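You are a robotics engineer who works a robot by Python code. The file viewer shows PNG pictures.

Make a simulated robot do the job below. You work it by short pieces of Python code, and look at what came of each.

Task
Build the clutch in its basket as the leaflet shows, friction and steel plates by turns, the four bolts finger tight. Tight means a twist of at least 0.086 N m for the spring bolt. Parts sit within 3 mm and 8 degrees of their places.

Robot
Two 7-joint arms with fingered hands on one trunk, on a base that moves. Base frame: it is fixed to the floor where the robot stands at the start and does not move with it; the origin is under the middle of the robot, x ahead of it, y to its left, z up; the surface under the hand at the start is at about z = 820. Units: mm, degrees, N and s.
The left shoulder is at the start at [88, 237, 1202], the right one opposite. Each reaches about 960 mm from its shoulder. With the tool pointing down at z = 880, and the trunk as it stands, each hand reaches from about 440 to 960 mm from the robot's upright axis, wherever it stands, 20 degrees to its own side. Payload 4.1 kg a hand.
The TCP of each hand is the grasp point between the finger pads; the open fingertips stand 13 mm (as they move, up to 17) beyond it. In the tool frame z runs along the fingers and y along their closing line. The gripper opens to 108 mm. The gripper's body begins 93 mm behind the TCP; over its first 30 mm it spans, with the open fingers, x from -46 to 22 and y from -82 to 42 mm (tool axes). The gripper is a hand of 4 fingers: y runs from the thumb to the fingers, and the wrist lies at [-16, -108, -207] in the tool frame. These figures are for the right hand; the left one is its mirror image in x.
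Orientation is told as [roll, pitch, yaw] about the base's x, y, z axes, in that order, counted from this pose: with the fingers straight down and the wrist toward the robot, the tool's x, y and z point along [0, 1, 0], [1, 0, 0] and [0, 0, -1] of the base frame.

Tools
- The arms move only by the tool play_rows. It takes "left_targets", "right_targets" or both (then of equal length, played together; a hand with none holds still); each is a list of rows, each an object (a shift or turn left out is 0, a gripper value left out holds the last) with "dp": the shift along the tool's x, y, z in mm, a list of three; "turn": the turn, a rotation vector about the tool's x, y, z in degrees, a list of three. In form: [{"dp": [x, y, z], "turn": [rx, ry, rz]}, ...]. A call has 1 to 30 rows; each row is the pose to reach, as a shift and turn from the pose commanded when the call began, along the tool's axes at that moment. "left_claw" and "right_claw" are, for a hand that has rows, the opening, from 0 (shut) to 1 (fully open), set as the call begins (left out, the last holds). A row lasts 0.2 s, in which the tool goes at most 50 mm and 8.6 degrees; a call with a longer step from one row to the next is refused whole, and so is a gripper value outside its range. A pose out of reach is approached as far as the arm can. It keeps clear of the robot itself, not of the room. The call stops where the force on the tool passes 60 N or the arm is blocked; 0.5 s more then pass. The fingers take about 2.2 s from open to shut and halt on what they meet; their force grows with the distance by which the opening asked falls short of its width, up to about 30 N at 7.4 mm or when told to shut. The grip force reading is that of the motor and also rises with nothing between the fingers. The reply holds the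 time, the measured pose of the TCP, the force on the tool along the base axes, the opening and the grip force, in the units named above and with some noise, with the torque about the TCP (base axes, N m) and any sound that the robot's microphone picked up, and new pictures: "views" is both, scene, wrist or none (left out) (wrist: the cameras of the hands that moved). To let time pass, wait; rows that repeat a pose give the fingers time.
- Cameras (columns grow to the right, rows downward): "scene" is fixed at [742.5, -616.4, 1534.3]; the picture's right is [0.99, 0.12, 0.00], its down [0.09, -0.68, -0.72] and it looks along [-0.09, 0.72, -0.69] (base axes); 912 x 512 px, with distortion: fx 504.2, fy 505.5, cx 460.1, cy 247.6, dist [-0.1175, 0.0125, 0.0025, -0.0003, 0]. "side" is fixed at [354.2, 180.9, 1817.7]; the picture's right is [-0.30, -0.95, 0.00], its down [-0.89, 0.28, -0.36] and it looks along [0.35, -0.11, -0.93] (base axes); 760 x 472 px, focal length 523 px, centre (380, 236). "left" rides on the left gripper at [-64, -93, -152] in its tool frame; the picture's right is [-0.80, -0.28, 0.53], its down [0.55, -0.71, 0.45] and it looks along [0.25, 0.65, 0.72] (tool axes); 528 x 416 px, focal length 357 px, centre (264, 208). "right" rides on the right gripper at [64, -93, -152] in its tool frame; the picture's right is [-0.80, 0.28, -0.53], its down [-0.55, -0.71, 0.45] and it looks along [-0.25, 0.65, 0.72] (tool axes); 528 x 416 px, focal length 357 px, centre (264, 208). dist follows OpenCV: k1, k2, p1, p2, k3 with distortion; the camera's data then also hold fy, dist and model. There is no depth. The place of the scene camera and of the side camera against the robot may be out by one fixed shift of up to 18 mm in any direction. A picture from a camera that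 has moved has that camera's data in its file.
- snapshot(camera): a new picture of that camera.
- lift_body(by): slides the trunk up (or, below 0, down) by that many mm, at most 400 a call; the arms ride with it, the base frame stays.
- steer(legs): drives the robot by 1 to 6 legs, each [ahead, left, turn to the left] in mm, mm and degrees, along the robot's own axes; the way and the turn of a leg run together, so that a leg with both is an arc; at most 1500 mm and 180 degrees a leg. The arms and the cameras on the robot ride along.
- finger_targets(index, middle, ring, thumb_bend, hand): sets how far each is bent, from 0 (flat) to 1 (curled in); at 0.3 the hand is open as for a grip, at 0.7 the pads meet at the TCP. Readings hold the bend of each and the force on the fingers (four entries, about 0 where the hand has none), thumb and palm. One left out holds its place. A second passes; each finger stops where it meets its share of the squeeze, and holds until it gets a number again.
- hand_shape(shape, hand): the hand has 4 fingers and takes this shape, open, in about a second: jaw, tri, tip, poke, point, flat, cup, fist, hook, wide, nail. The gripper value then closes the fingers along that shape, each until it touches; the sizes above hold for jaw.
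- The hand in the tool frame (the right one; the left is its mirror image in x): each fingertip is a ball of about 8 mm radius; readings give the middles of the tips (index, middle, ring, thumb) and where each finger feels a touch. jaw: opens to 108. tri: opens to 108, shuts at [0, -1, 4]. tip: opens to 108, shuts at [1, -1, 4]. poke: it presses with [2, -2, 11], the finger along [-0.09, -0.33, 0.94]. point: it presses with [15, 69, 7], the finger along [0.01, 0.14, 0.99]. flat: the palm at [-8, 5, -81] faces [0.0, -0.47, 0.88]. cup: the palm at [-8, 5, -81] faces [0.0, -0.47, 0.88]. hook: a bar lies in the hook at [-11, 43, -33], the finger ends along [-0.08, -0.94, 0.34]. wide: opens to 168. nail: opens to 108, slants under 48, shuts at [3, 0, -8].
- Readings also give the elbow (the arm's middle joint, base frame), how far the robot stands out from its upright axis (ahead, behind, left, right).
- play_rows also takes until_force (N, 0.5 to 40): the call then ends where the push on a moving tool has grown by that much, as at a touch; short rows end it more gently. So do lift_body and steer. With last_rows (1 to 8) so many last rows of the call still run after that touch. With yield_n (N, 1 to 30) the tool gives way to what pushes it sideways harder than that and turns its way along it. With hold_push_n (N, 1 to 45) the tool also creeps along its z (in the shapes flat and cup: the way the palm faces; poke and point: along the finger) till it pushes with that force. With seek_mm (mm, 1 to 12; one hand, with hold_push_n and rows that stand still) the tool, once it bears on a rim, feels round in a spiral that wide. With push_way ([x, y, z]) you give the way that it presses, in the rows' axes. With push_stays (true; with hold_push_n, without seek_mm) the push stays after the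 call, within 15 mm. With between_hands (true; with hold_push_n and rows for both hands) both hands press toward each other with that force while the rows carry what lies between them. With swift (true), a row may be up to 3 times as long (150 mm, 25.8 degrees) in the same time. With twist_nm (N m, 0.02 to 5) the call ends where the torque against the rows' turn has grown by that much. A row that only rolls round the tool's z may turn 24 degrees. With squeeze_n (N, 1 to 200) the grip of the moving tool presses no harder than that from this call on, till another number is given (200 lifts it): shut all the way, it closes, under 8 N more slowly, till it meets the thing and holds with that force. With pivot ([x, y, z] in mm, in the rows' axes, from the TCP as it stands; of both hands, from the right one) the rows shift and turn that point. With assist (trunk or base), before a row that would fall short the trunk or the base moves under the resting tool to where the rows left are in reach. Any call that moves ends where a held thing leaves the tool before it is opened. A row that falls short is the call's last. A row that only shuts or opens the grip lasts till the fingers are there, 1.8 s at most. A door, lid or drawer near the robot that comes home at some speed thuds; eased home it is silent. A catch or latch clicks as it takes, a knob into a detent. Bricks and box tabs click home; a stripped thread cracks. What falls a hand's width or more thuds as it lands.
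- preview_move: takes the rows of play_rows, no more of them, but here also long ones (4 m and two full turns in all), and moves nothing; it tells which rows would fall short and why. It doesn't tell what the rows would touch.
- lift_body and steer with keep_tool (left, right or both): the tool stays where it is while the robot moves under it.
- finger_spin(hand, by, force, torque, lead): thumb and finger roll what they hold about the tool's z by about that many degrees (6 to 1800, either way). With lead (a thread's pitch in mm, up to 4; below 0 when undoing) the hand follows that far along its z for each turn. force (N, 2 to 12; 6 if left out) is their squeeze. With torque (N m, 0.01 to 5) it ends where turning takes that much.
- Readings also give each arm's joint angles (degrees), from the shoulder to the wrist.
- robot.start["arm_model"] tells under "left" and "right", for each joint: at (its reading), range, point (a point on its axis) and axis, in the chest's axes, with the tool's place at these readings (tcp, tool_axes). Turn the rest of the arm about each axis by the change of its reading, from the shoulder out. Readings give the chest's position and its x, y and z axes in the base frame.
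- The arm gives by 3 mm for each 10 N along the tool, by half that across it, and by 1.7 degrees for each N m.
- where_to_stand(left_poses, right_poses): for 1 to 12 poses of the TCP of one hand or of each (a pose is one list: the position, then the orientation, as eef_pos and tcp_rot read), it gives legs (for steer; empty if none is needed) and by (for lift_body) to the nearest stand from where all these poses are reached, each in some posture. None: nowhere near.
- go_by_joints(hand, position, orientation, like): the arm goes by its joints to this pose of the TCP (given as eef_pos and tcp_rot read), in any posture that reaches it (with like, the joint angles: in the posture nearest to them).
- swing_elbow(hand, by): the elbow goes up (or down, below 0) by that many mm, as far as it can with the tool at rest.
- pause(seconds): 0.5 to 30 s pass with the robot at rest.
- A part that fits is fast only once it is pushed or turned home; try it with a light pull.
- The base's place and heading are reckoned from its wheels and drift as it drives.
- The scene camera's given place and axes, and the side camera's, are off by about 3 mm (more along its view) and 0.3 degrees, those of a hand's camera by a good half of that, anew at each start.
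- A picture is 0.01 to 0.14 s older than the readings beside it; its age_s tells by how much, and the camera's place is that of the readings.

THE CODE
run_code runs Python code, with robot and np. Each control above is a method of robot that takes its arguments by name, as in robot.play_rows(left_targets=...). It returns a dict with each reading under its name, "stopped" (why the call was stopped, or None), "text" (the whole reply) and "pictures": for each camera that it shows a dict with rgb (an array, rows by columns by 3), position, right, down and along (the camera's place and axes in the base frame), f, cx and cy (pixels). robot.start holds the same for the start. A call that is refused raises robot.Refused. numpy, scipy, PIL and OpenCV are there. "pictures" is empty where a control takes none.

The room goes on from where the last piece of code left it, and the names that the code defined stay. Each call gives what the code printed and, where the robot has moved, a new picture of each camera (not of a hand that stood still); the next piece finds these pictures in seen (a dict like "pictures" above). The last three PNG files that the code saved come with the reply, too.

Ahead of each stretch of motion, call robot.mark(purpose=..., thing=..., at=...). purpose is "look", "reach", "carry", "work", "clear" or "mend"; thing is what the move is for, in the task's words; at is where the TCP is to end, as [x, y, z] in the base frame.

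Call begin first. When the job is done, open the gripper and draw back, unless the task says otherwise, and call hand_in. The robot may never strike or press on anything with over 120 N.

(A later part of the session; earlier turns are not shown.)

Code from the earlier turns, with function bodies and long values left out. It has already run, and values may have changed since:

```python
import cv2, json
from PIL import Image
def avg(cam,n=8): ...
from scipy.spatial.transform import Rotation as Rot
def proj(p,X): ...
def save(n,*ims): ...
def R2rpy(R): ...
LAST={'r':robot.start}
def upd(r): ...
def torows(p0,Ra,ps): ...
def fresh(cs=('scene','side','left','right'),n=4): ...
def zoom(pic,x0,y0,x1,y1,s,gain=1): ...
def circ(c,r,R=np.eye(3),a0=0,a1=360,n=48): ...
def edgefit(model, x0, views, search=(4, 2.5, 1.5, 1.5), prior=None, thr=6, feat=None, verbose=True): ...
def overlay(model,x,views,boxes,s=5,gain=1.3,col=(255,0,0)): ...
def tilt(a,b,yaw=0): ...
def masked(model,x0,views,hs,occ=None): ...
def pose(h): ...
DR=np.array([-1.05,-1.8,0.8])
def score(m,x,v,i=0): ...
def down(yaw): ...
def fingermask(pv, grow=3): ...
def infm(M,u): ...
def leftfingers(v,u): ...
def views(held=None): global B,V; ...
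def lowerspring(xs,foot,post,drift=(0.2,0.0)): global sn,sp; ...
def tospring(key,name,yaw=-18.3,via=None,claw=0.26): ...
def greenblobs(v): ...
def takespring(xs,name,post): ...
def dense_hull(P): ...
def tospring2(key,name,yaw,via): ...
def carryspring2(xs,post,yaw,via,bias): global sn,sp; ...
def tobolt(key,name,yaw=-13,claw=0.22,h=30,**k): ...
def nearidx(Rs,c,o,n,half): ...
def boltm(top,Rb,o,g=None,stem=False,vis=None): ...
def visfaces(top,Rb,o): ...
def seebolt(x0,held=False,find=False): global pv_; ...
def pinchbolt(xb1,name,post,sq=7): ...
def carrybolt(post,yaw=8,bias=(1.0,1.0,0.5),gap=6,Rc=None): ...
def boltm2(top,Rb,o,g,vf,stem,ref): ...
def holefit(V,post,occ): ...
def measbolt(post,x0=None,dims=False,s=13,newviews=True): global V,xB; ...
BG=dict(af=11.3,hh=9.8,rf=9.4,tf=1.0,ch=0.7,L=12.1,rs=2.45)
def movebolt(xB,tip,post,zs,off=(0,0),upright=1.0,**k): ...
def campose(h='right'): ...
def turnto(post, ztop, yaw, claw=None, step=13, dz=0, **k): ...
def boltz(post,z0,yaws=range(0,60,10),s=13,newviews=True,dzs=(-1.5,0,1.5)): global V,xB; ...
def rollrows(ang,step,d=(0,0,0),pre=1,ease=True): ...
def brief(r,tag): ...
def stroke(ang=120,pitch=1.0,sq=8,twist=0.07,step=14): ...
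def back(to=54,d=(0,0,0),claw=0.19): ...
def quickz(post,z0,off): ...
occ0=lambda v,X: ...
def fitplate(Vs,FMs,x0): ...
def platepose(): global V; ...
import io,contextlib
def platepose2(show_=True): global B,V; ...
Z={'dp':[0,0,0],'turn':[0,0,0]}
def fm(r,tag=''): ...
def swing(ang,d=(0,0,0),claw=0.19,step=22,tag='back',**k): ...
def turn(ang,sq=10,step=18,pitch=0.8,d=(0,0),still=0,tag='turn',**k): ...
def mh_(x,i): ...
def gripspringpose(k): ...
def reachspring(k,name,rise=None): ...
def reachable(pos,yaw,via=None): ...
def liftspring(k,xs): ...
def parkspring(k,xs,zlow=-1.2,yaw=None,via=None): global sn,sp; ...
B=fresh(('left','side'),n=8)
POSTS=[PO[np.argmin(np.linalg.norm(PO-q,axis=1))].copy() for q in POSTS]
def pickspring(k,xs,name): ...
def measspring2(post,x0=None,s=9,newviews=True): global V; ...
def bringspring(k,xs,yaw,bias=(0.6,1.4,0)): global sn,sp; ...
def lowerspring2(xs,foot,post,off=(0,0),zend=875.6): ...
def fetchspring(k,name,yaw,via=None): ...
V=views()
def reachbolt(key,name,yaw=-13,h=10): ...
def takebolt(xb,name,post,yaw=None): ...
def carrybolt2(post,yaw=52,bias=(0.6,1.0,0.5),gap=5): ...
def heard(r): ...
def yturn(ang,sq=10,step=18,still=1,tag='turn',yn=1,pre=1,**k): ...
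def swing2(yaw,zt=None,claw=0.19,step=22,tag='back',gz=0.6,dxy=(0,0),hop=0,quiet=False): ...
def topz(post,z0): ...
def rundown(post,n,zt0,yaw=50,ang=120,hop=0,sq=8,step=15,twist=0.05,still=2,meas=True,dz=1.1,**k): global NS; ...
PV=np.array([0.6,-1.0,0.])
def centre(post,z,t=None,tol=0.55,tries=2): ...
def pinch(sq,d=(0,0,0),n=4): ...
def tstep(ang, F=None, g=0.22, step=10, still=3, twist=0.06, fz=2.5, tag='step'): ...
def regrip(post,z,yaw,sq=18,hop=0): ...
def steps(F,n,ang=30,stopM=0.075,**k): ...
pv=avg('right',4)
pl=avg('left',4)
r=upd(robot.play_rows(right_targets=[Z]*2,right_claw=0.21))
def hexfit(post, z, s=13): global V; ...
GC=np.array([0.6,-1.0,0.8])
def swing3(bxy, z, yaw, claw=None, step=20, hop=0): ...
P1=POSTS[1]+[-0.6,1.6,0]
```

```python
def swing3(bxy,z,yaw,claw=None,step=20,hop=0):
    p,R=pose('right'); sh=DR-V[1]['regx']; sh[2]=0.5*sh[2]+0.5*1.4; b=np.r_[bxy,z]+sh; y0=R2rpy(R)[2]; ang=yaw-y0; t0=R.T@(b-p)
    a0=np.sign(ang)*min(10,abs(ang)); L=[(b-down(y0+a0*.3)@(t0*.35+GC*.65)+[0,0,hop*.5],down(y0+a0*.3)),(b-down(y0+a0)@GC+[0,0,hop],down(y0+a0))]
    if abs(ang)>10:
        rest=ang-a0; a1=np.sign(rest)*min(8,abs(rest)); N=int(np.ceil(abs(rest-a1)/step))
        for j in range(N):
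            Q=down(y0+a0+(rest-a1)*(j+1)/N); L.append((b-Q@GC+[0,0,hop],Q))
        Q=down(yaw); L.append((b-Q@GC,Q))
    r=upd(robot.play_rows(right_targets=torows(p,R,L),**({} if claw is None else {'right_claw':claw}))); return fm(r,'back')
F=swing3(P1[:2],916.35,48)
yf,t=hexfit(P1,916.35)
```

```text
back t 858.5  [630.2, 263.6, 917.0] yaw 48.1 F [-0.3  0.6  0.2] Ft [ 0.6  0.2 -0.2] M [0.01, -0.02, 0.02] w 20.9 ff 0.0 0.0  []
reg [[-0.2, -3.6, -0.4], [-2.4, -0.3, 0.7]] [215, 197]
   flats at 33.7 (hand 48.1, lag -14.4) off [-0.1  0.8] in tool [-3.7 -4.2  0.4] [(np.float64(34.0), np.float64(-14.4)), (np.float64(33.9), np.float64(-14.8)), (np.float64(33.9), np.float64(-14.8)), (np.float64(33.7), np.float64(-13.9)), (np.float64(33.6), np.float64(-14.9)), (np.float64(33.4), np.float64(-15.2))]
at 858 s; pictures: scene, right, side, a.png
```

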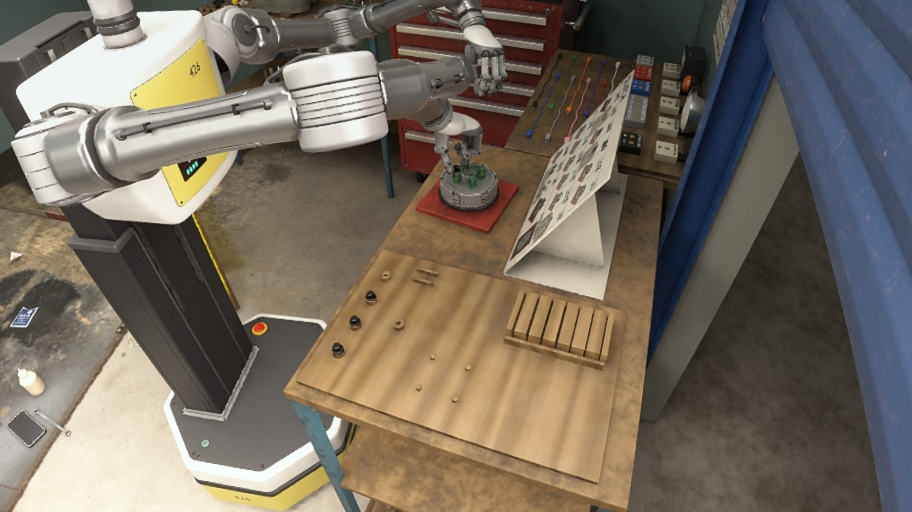

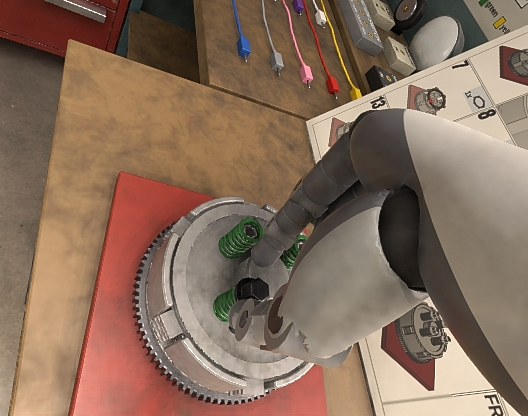

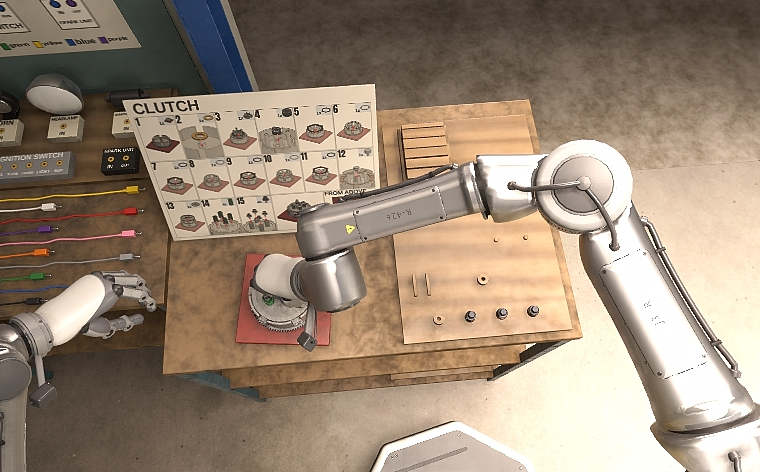

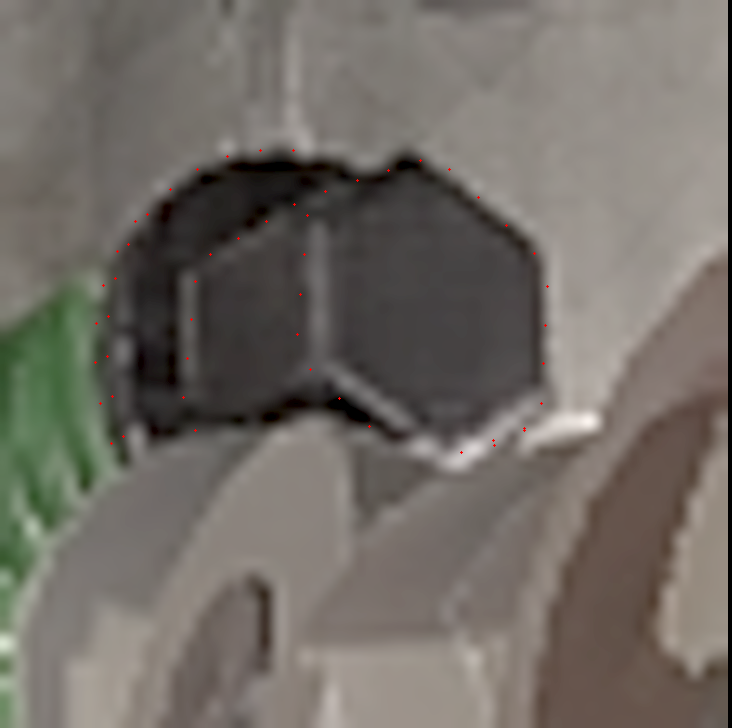

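```python
P1=POSTS[1]+[-0.6,2.0,0]
F=swing3(P1[:2],916.35,41)
yf,t=hexfit(P1,916.35); x,t2=topz(P1,916.35)
```

```text
back t 859.2  [631.3, 258.5, 919.3] yaw 41.1 F [0.3 0.6 0.5] Ft [ 0.3  0.6 -0.5] M [0.0, -0.03, 0.01] w 20.9 ff 0.0 0.0  []
reg [[-0.4, -3.5, -0.3], [-1.2, -1.4, -0.9]] [220, 192]
   flats at 43.1 (hand 41.1, lag 2.1) off [-0.   0.3] in tool [ 1.  -0.8  1.3] [(np.float64(32.3), np.float64(2.1)), (np.float64(32.0), np.float64(9.6)), (np.float64(31.9), np.float64(-25.0)), (np.float64(31.7), np.float64(3.6)), (np.float64(31.5), np.float64(4.0)), (np.float64(31.3), np.float64(-13.4))]
   top 916.41 off [-0.2  0.3] in tool [ 1.1 -1.   1.2] regz -0.9
at 859 s; pictures: scene, right, side, a.png
```

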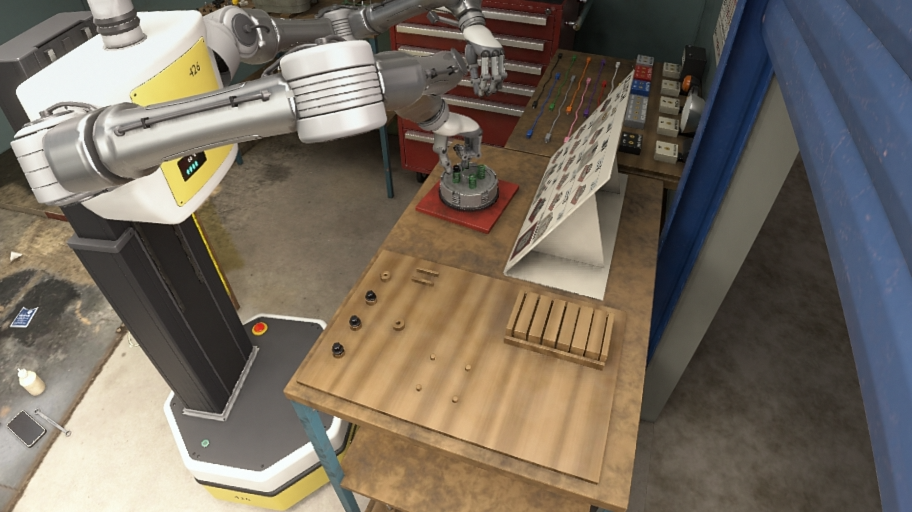

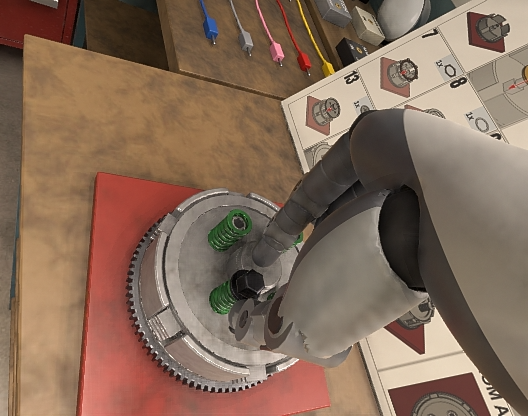

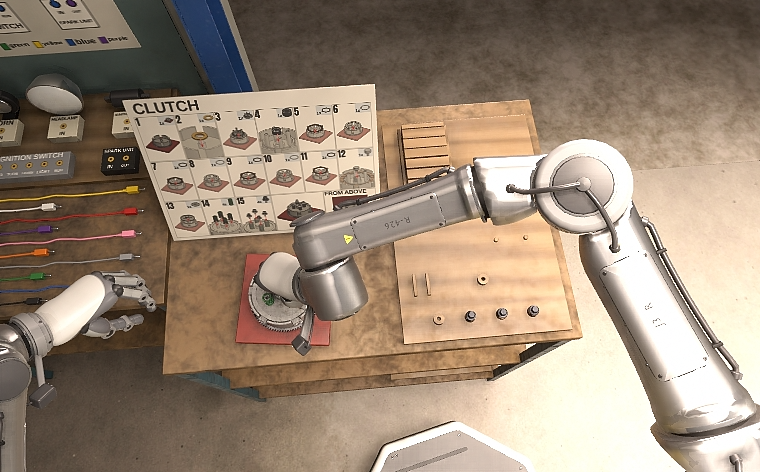

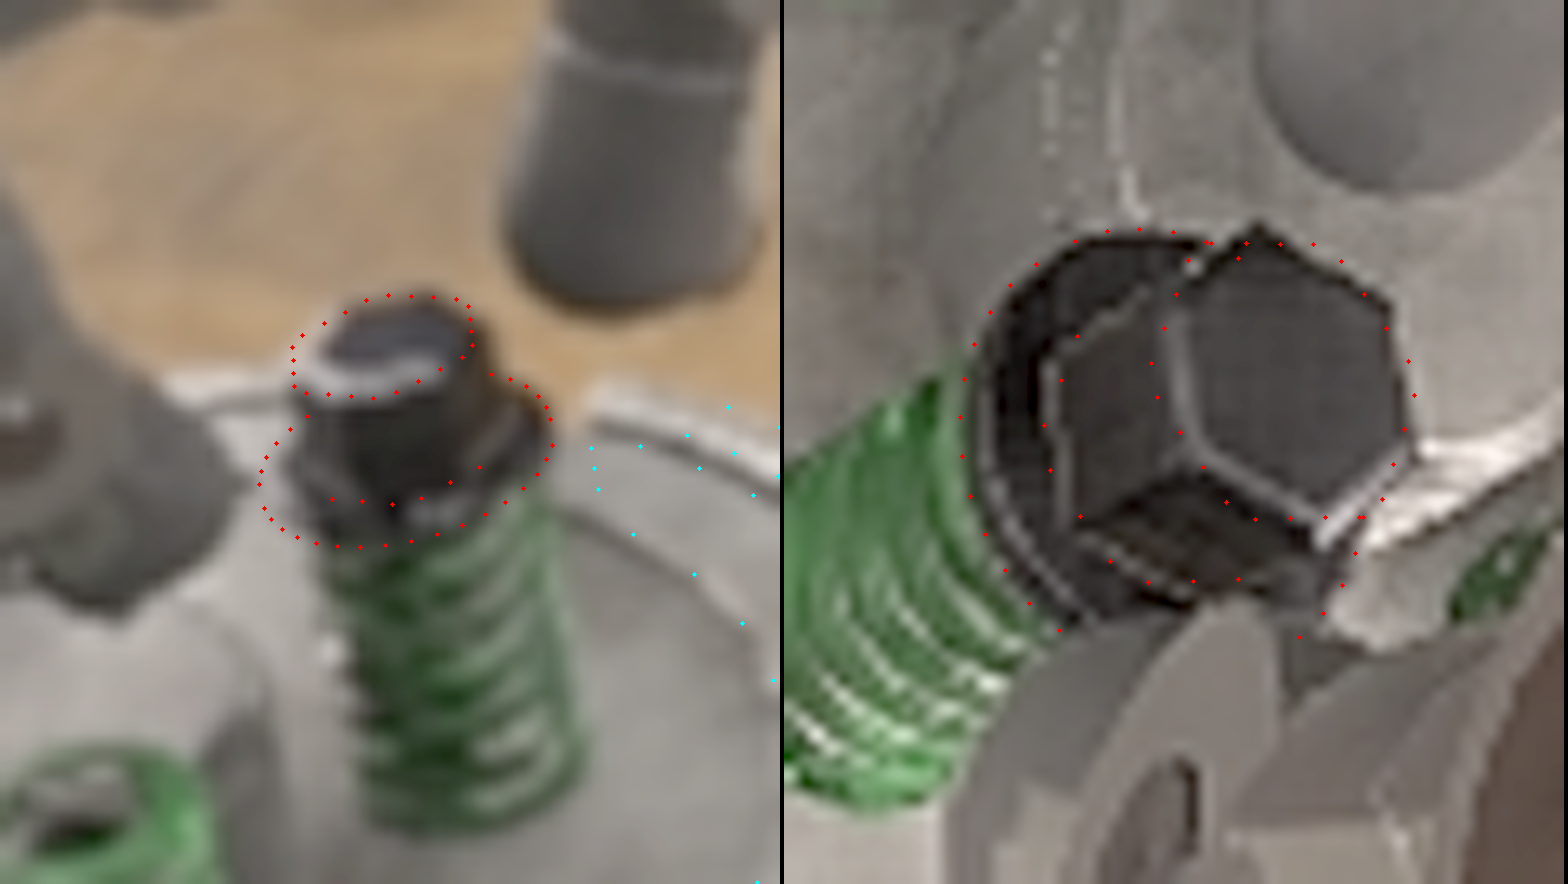

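```python
def gripstate(r):
    T=r['right_touch']; ti,tt=T[0],T[3]
    if ti is None or tt is None: return False
    ff=r['right_finger forces']; ok=(ti[1]-tt[1]<14.0) and abs((ti[0]+tt[0])/2-0.9)<1.6
    print('        grip: span %.1f  x %.1f/%.1f  z %.1f/%.1f  ff %.0f/%.0f'%(ti[1]-tt[1],ti[0],tt[0],ti[2],tt[2],ff[0],ff[4]),'ok' if ok else 'BAD'); return ok
def pinch2(sq):
    r=upd(robot.play_rows(right_targets=[Z]*3,right_claw=0.0,squeeze_n=sq)); F=fm(r,'pinch')
    for j in range(3):
        if min(r['right_finger forces'][0],r['right_finger forces'][4])>0.85*sq: break
        r=upd(robot.play_rows(right_targets=[Z]*3)); F=fm(r,'wait')
    return F,gripstate(r)
def tstep(ang,F=None,g=0.2,step=10,still=3,twist=None,fz=2.0,tag='step',**k):
    p,R=pose('right'); d=np.array([0,0,ang/360.])
    if F is not None:
        f=R.T@F; fl=f[:2]*max(0,1-0.5/max(np.linalg.norm(f[:2]),1e-6)); d[:2]+=np.clip(g*fl,-.6,.6); d[2]+=np.clip(0.25*(fz+f[2]),-.5,.3)
    N=max(1,int(np.ceil(abs(ang)/step))); rows=[]
    for a in (np.arange(N)+1)/N:
        Q=Rot.from_euler('z',ang*a,degrees=True).as_matrix(); rows.append({'dp':(d*min(1,2*a)+PV-Q@PV).round(3).tolist(),'turn':[0,0,round(float(ang*a),3)]})
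    rows+=[rows[-1]]*still
    r=upd(robot.play_rows(right_targets=rows,**({'twist_nm':twist} if twist else {}),**k)); F=fm(r,tag); return F,gripstate(r)
F,ok=pinch2(18)
if ok and np.linalg.norm(F[:2])<2.5:
    F,ok=tstep(12,F,step=6)
```

```text
pinch t 860.7  [631.7, 258.0, 920.2] yaw 41.1 Fm [0.6 0.2 0.3] Ft [-0.3  0.5 -0.3] M [-0.01, -0.03, -0.01] w 4.7 ff 18.2 16.7 [1.5, 5.3, 5.5] []
        grip: span 12.1  x 1.5/-0.2  z 5.5/2.8  ff 18/17 ok
step t 862.2  [631.8, 257.6, 920.5] yaw 29.1 Fm [ 2.   0.9 -0. ] Ft [-0.1  2.2  0. ] M [0.03, -0.04, 0.1] w 3.9 ff 19.1 16.6 [0.5, 5.2, 4.8] []
        grip: span 12.0  x 0.5/1.9  z 4.8/3.1  ff 19/17 ok
at 862 s; pictures: scene, right, side
```

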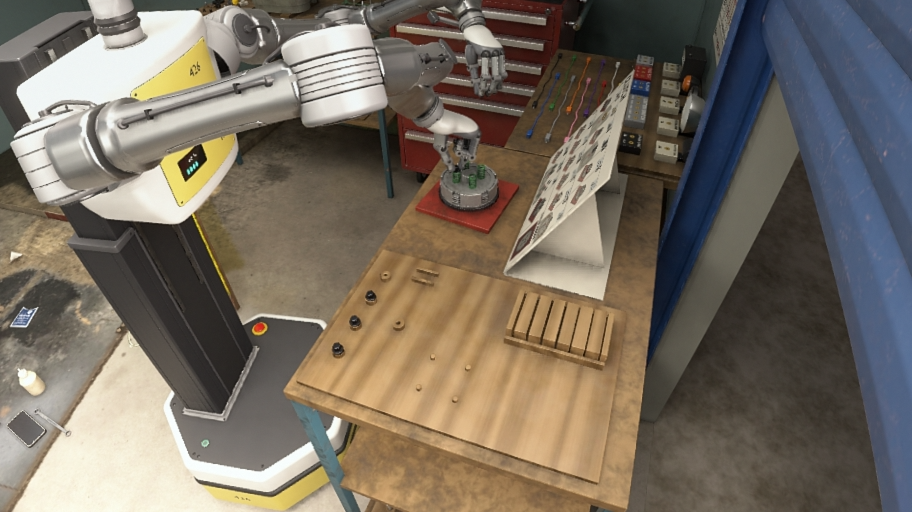

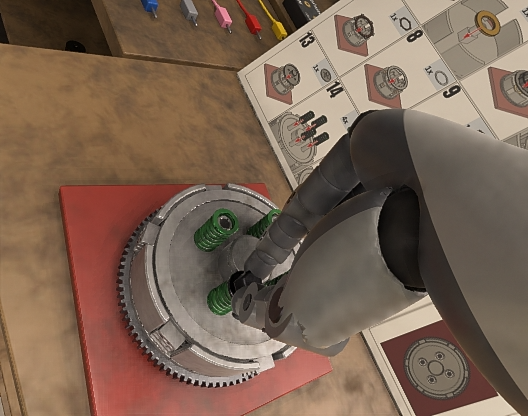

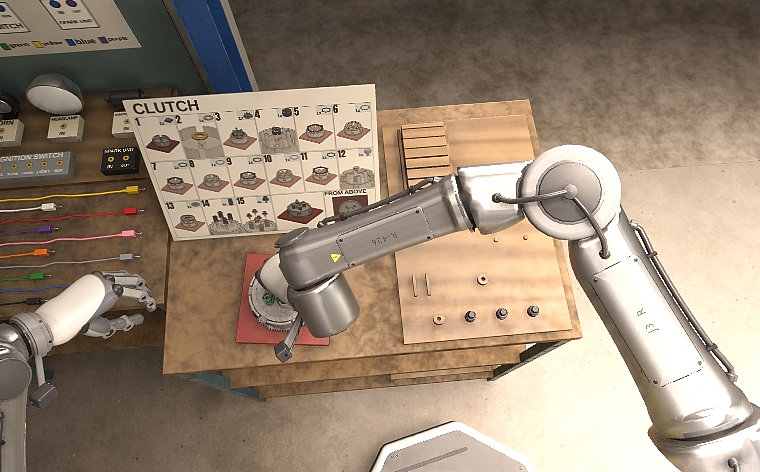

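```python
def torque(n=3):
    M=[LAST['r']['right_moment'][2]]
    for j in range(n):
        r=upd(robot.play_rows(right_targets=[Z])); M.append(r['right_moment'][2])
        if heard(r): print(heard(r))
    print('        Mz',M,'mean %.3f'%np.mean(M),'t',r['t']); return np.mean(M)
F,ok=tstep(4,F,step=4,still=2,fz=1.0); Mz=torque(4)
pv=avg('right',4); save('a.png',zoom(pv,205,235,295,325,9,1.8))
```

```text
step t 863.3  [631.9, 257.6, 919.3] yaw 25.4 Fm [0.6 2.  0.1] Ft [ 1.5  1.4 -0.1] M [0.04, -0.03, 0.11] w 3.9 ff 19.1 17.5 [0.5, 6.0, 4.8] []
        grip: span 13.5  x 0.5/1.0  z 4.8/3.0  ff 19/18 ok
        Mz [0.11, 0.11, 0.1, 0.05, 0.08] mean 0.090 t 865.4
at 865 s; pictures: scene, right, side, a.png
```

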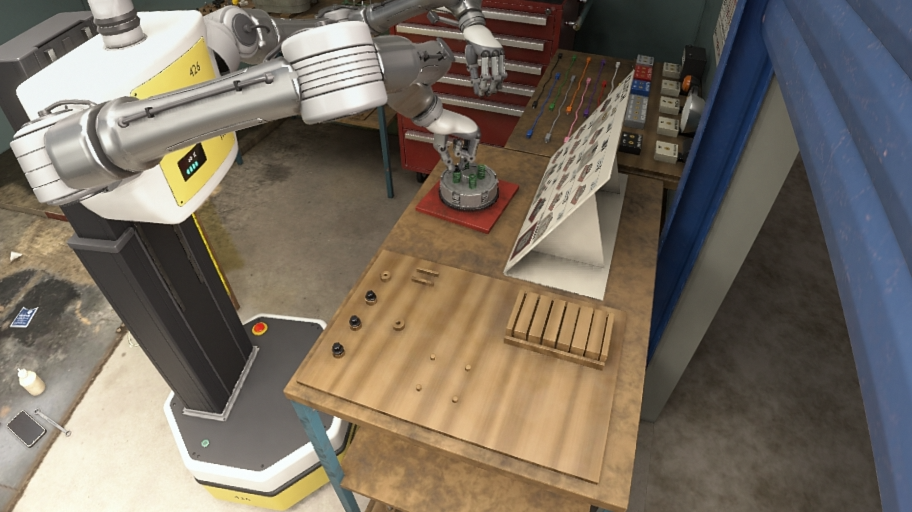

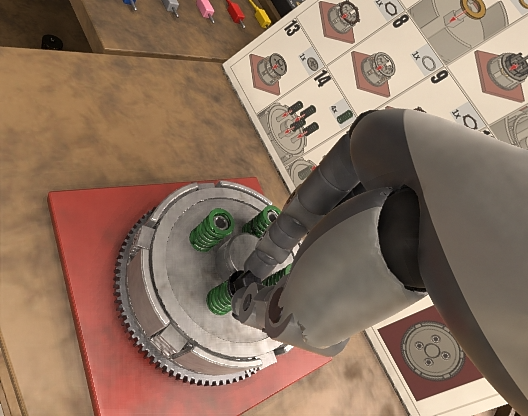

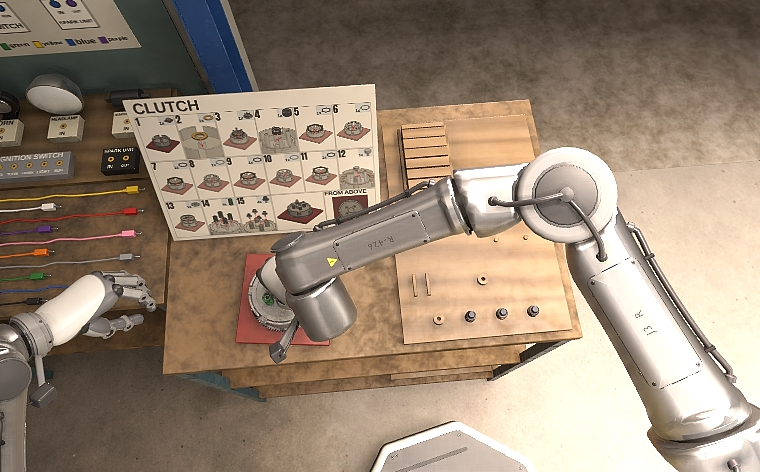

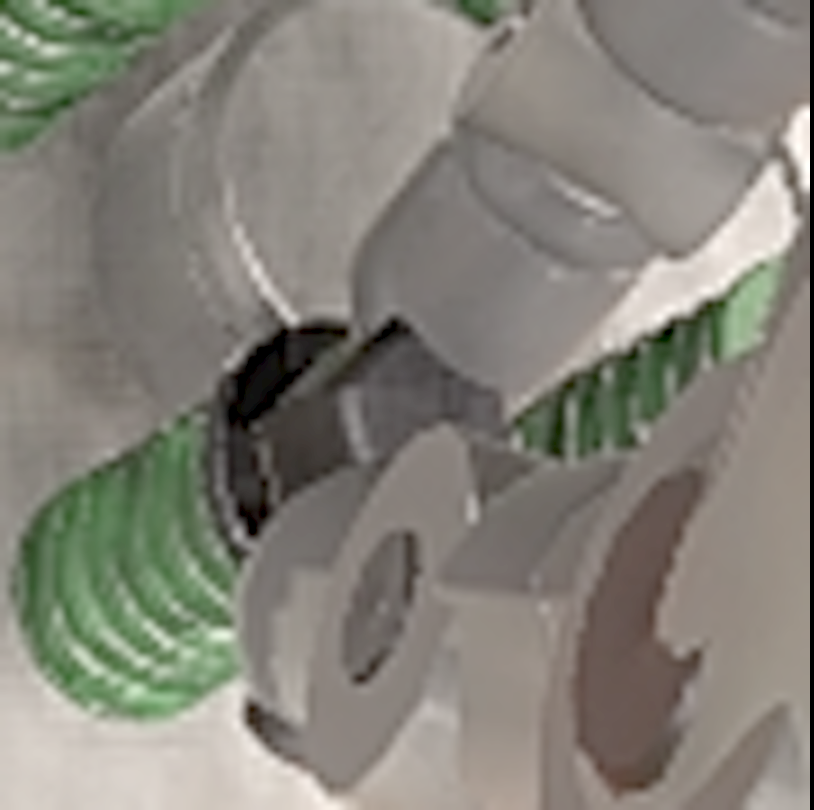

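```python
r=upd(robot.play_rows(right_targets=[Z]*3,right_claw=0.0,squeeze_n=25)); F=fm(r,'squeeze'); ok=gripstate(r)
if ok and np.linalg.norm(F[:2])<3.3 and not heard(r):
    F,ok=tstep(5,F,step=5,still=2,fz=1.5); Mz=torque(2)
```

```text
squeeze t 866.5  [632.2, 257.4, 919.3] yaw 25.4 Fm [ 0.3  2.1 -0.2] Ft [1.8 1.2 0.2] M [0.0, -0.02, 0.06] w 3.3 ff 25.7 23.7 [0.7, 4.2, 5.0] []
        grip: span 12.0  x 0.7/0.6  z 5.0/2.8  ff 26/24 ok
step t 867.2  [632.1, 257.8, 919.2] yaw 19.9 Fm [ 0.7 -0.5  1.4] Ft [-0.7  0.5 -1.4] M [-0.04, -0.01, 0.08] w 3.5 ff 25.2 25.1 [1.1, 3.5, 5.4] []
        grip: span 12.4  x 1.1/0.2  z 5.4/3.7  ff 25/25 ok
        Mz [0.08, 0.06, 0.12] mean 0.087 t 867.8
at 868 s; pictures: scene, right, side
```

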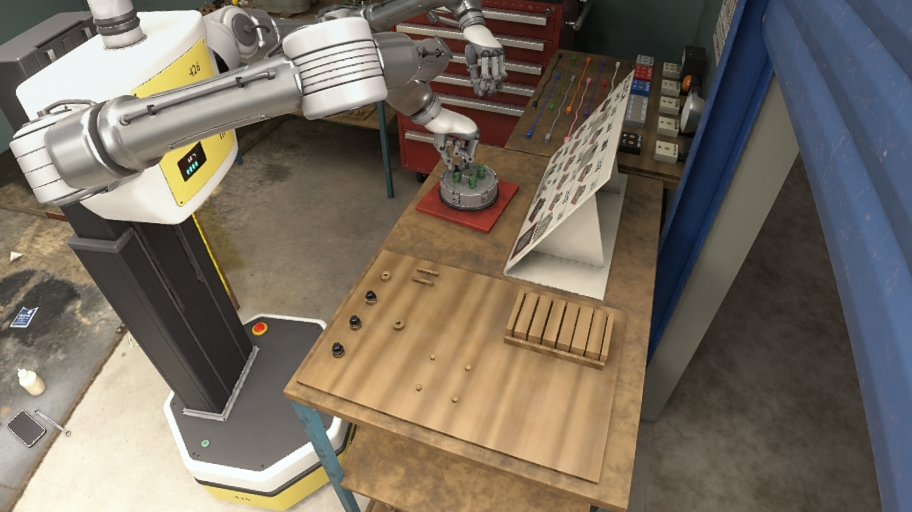

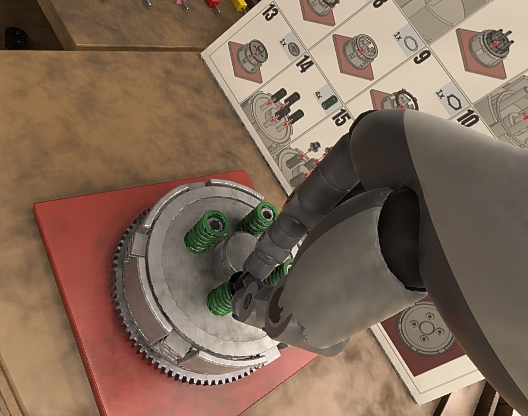

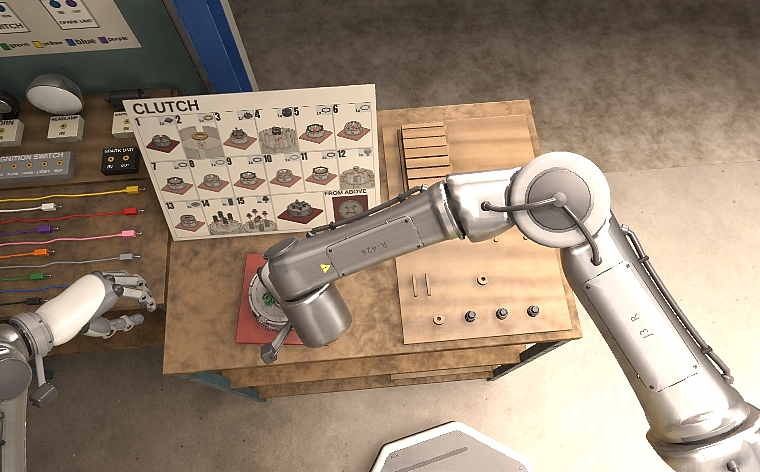

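```python
import inspect
B=fresh(('left','right'),n=4)
save('a.png',zoom(B['left'],0,0,528,416,1.5,1.4),zoom(B['right'],0,0,528,416,1.5,1.4))
```

```text
at 868 s; pictures: a.png
```

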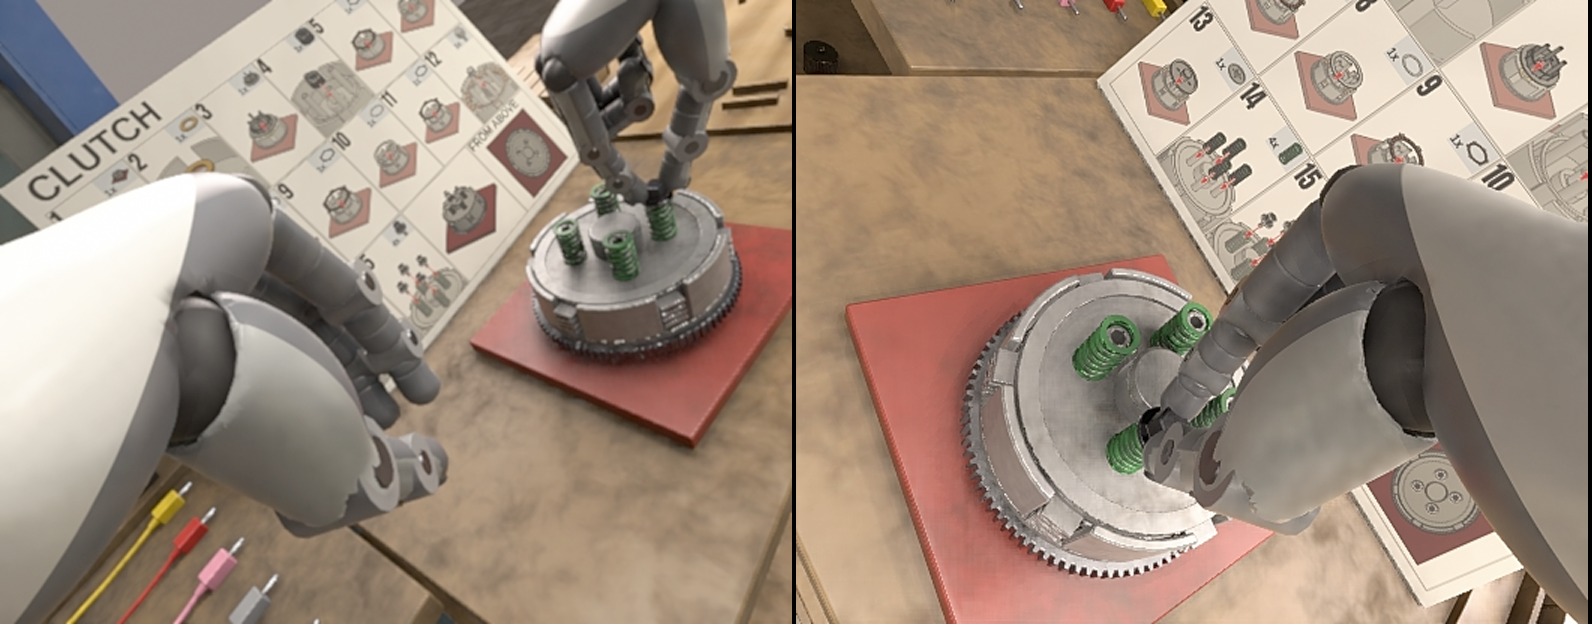

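```python
F=np.array(LAST['r']['right_contact_force']); print(LAST['r']['right_moment'],F)
F,ok=tstep(12,None,step=6,still=2,fz=1.5); m=torque(2)
```

```text
[0.0, -0.01, 0.12] [ 0.8 -0.9  0.5]
step t 868.7  [631.8, 257.4, 919.2] yaw 8.1 Fm [ 1.3 -1.6  0.8] Ft [-1.7  1.  -0.9] M [0.0, -0.04, 0.06] w 3.4 ff 26.2 24.9 [1.0, 4.1, 4.9] []
        grip: span 12.0  x 1.0/0.8  z 4.9/3.4  ff 26/25 ok
        Mz [0.06, 0.11, 0.12] mean 0.097 t 869.3
at 869 s; pictures: scene, right, side
```

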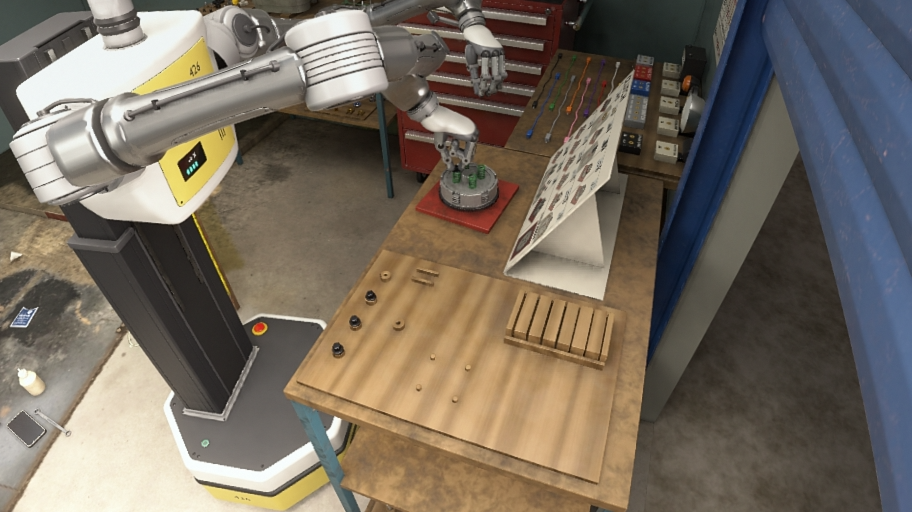

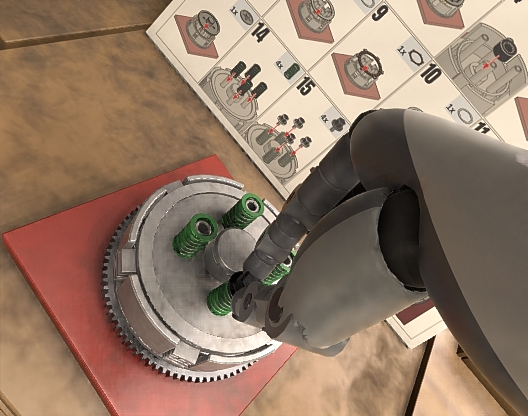

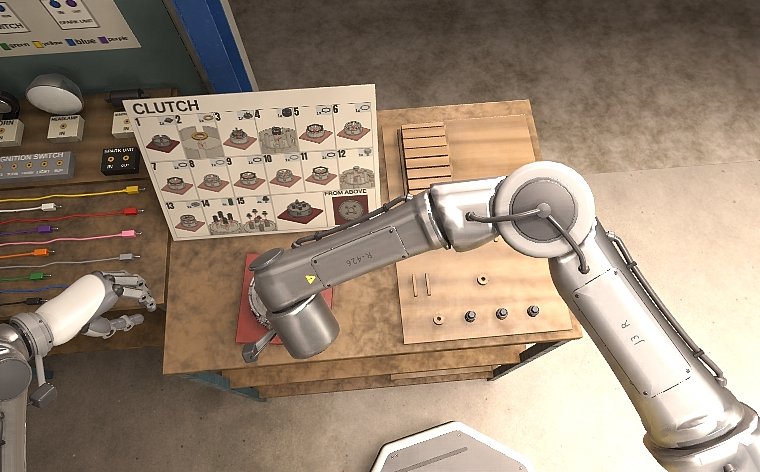

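```python
yf,t=hexfit(POSTS[1]+[-0.7,2.2,0],916.3)
imA=np.array(Image.open('a.png'))
v=V[0]; u=proj(v,np.array([POSTS[1]+[0,0,8]]))[0].round().astype(int)
save('a.png',imA,zoom(v,u[0]-28,u[1]-28,u[0]+28,u[1]+28,13,1.7))
print(LAST['r']['text'])
```

```text
reg [[-0.4, -3.3, -0.1], [-1.4, -1.4, -0.1]] [217, 210]
   flats at -17.1 (hand 8.0, lag -25.1) off [-0.1  0. ] in tool [ 1.6 -2.   1.7] [(np.float64(32.1), np.float64(-25.1)), (np.float64(31.7), np.float64(24.2)), (np.float64(31.5), np.float64(19.1)), (np.float64(31.3), np.float64(-25.4)), (np.float64(31.2), np.float64(18.4)), (np.float64(31.2), np.float64(-24.4))]
t: 869.3
left_eef_pos: [660.3, 484.3, 981.3]
left_tcp_rot: [-10.0, -14.1, -48.5]
left_contact_force: [0.0, -0.6, 0.5]
left_mean force: [-0.15, -0.3, -0.12]
left_moment: [0.02, 0.01, 0.01]
left_grip_width: 9.8
left_finger_force: 0.1
left_shape: jaw
left_bend: [0.66, 0.66, 0.66, 0.66]
left_finger forces: [0.0, 0.0, 0.0, 0.0, 0.0, 0.0]
left_fingertips: [[-8.7, 12.3, 4.4], [10.0, 12.6, 5.1], [27.0, 14.7, -0.3], [0.2, -14.0, 2.3]]
left_joint angles: [20.4, 68.3, 2.0, 102.5, 106.0, -73.6, -25.3]
left_elbow: [262.6, 647.0, 1050.7]
right_eef_pos: [631.7, 257.4, 919.2]
right_tcp_rot: [0.1, -0.1, 8.1]
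right_contact_force: [1.7, -0.7, 0.3]
right_mean force: [1.73, -0.82, 0.39]
right_moment: [0.02, -0.05, 0.12]
right_grip_width: 3.4
right_finger_force: 25.1
right_shape: tip
right_bend: [0.68, 1.0, 1.0, 0.66]
right_finger forces: [26.6, 0.0, 0.0, 0.0, 25.0, 0.0]
right_fingertips: [[1.5, 7.7, 5.3], [-8.0, -3.4, -63.6], [-27.6, -5.0, -70.9], [0.5, -12.5, 3.4]]
right_touch: [[1.0, 5.1, 4.8], -, -, [0.7, -8.3, 3.0]]
right_joint angles: [108.0, 11.7, -95.8, 83.5, -111.1, 65.7, -84.2]
right_elbow: [526.3, -70.5, 1285.4]
right joints allow a turn about the tool's z of: [90.0, -60.0]
trunk travel left (down, up): [-674.0, 266.0]
robot x, y, heading: [77.2, 59.9, 0.1]
stands out: [648.0, 289.0, 667.0, 309.0]
chest position: [79.9, 62.7, 1166.7]
chest axes: [[1.0, 0.001, -0.0042], [-0.001, 1.0, -0.0026], [0.0042, 0.0027, 1.0]]
at 869 s; pictures: a.png
```

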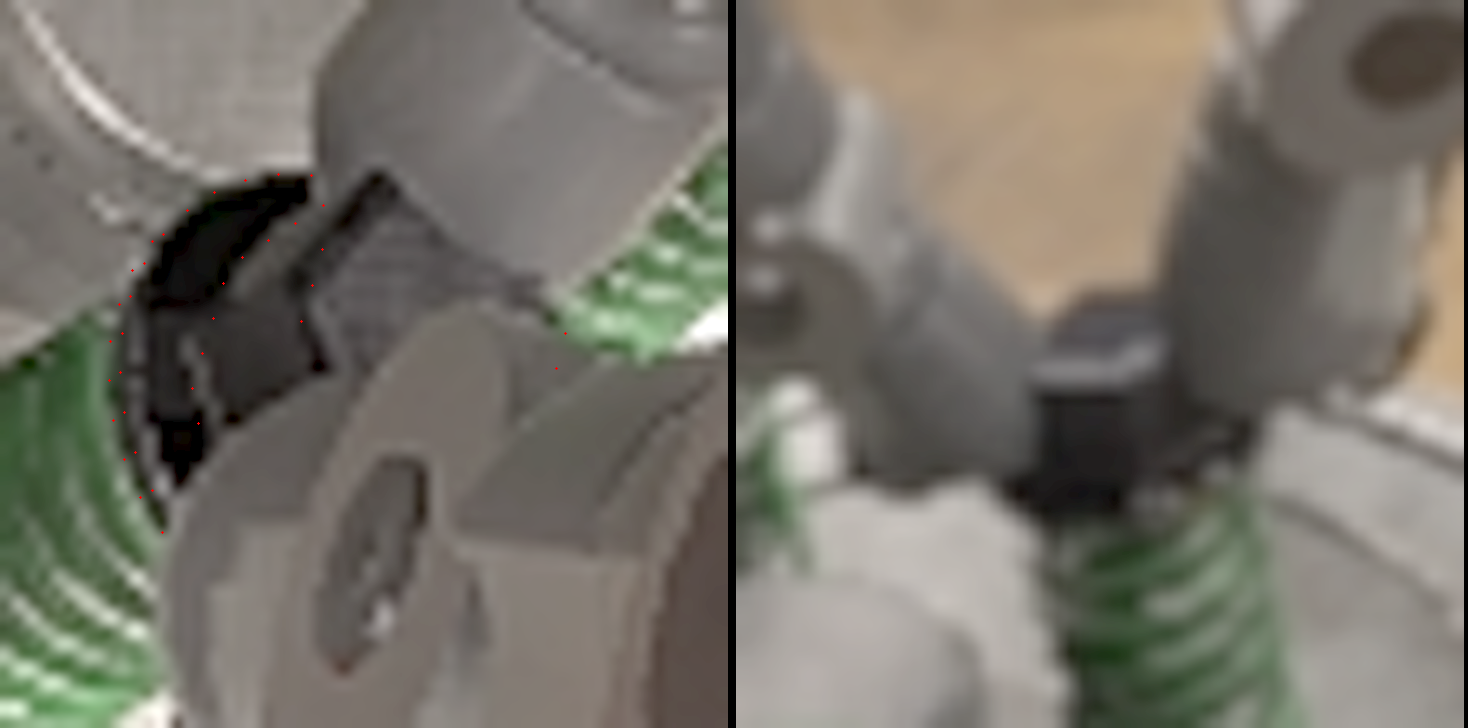

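```python
print(BG)
v=V[1]; top=np.r_[(POSTS[1]+[-0.7,2.2,0])[:2],916.3]; u0=proj(v,np.array([top-[0,0,6]]))[0].round().astype(int)-28
def bp(v,uv,z):
    d=np.array(v['along'])+np.array(v['right'])*(uv[0]-v['cx'])/v['f']+np.array(v['down'])*(uv[1]-v['cy'])/v['f']; o=np.array(v['position']); return o+d*(z-o[2])/d[2]
P=[bp(v,u0+(np.array(q)+.5)/13-.5,916.3) for q in [(385,178),(308,287),(330,367),(550,312)]]
for a,b in zip(P[:-1],P[1:]): print((a-top).round(1),(b-top).round(1),np.linalg.norm(b-a).round(2),np.degrees(np.arctan2(*(b-a)[[1,0]])).round(1))
p,R=pose('right'); print('closing line',np.degrees(np.arctan2(R[1,1],R[0,1])))
v2=avg('right',12); im=zoom(v2,u0[0],u0[1],u0[0]+56,u0[1]+56,13,2.0)
ims=[]
for lag in (0,12,25):
    i2=im.copy(); yw=8+lag
    a=np.radians(yw+30+60*np.arange(7)); X=top+np.c_[np.cos(a),np.sin(a),0*a]*BG.get('af',10)/np.sqrt(3)
    uu=(proj(v,X)-u0+.5)*13-.5
    cv2.polylines(i2,[uu.round().astype(np.int32)],False,(255,0,0),1); ims.append(cv2.resize(i2,None,fx=.75,fy=.75,interpolation=cv2.INTER_AREA))
save('a.png',*ims)
```

```text
{'af': 11.3, 'hh': 9.8, 'rf': 9.4, 'tf': 1.0, 'ch': 0.7, 'L': 12.1, 'rs': 2.45}
[3.4 5.1 0. ] [-2.8  5.6  0. ] 6.23 175.0
[-2.8  5.6  0. ] [-5.   3.2  0. ] 3.24 -132.8
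[-5.   3.2  0. ] [ 3.4 -3.7  0. ] 10.92 -39.8
closing line 7.988260373448248
at 869 s; pictures: a.png
```

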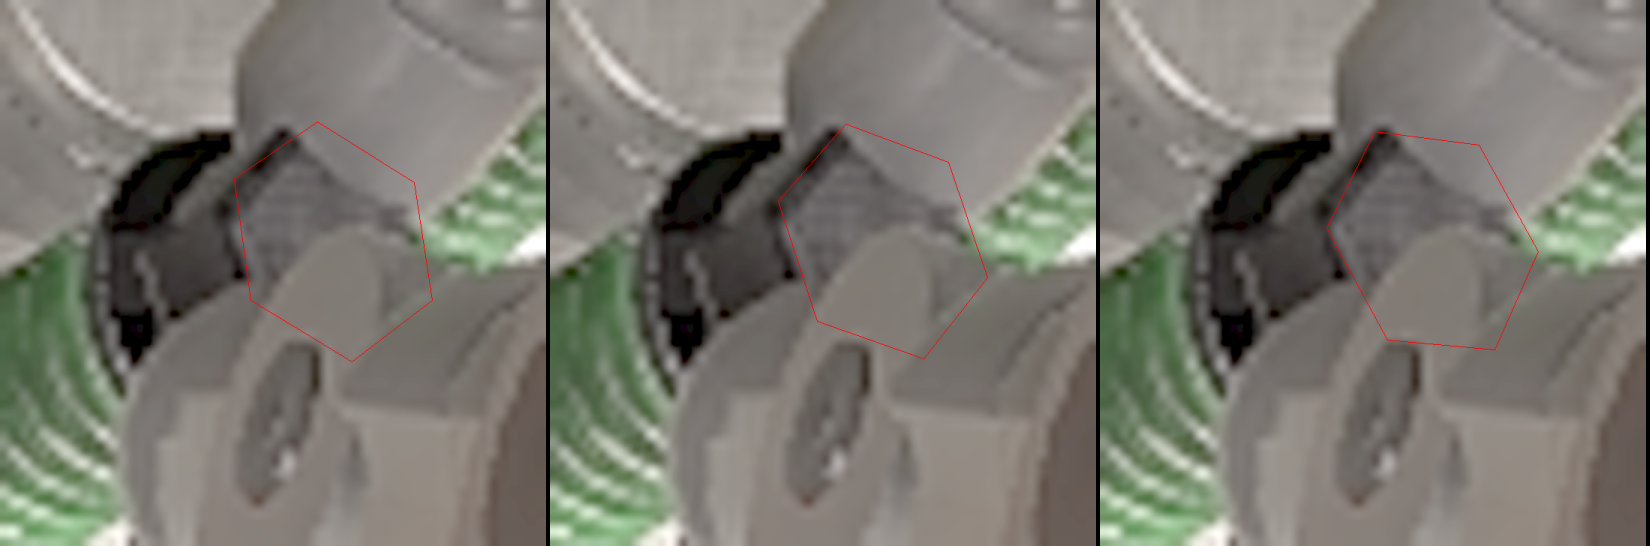

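```python
print([k for k in robot.snapshot(camera='right').keys()])
F=np.array(LAST['r']['right_mean force'])
F,ok=tstep(20,F,step=7,still=2,fz=1.5); m=torque(2)
def lagpic(post,z,lags=(0,12,25),off=(0,0)):
    global V
    top=np.r_[post[:2]+off,z]
    with contextlib.redirect_stdout(io.StringIO()): V=views(np.vstack([circ(top,7)[0],circ(top-[0,0,10],9.5)[0],circ(top-[0,0,15],3)[0]]))
    v=V[1]; u0=proj(v,np.array([top-[0,0,6]]))[0].round().astype(int)-28; im=zoom(v,u0[0],u0[1],u0[0]+56,u0[1]+56,9,2.0); yh=R2rpy(pose('right')[1])[2]; ims=[]
    for lag in lags:
        i2=im.copy(); a=np.radians(yh+lag+30+60*np.arange(7)); X=top+np.c_[np.cos(a),np.sin(a),0*a]*BG['af']/np.sqrt(3)
        cv2.polylines(i2,[((proj(v,X)-u0+.5)*9-.5).round().astype(np.int32)],False,(255,0,0),1); ims.append(i2)
    save('a.png',*ims)
lagpic(POSTS[1],916.3,off=np.array([-0.7,2.2]))
```

```text
['stopped', 'text', 'taken', 'pictures']
step t 870.4  [631.8, 257.2, 919.1] yaw -11.9 Fm [-0.2 -1.2  3. ] Ft [-1.1  0.1 -3. ] M [-0.04, -0.02, 0.18] w 3.3 ff 27.1 27.2 [0.9, 4.1, 5.2] []
        grip: span 13.5  x 0.9/1.1  z 5.2/3.1  ff 27/27 ok
        Mz [0.18, 0.17, 0.13] mean 0.160 t 871.0
at 871 s; pictures: scene, right, side, a.png
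```

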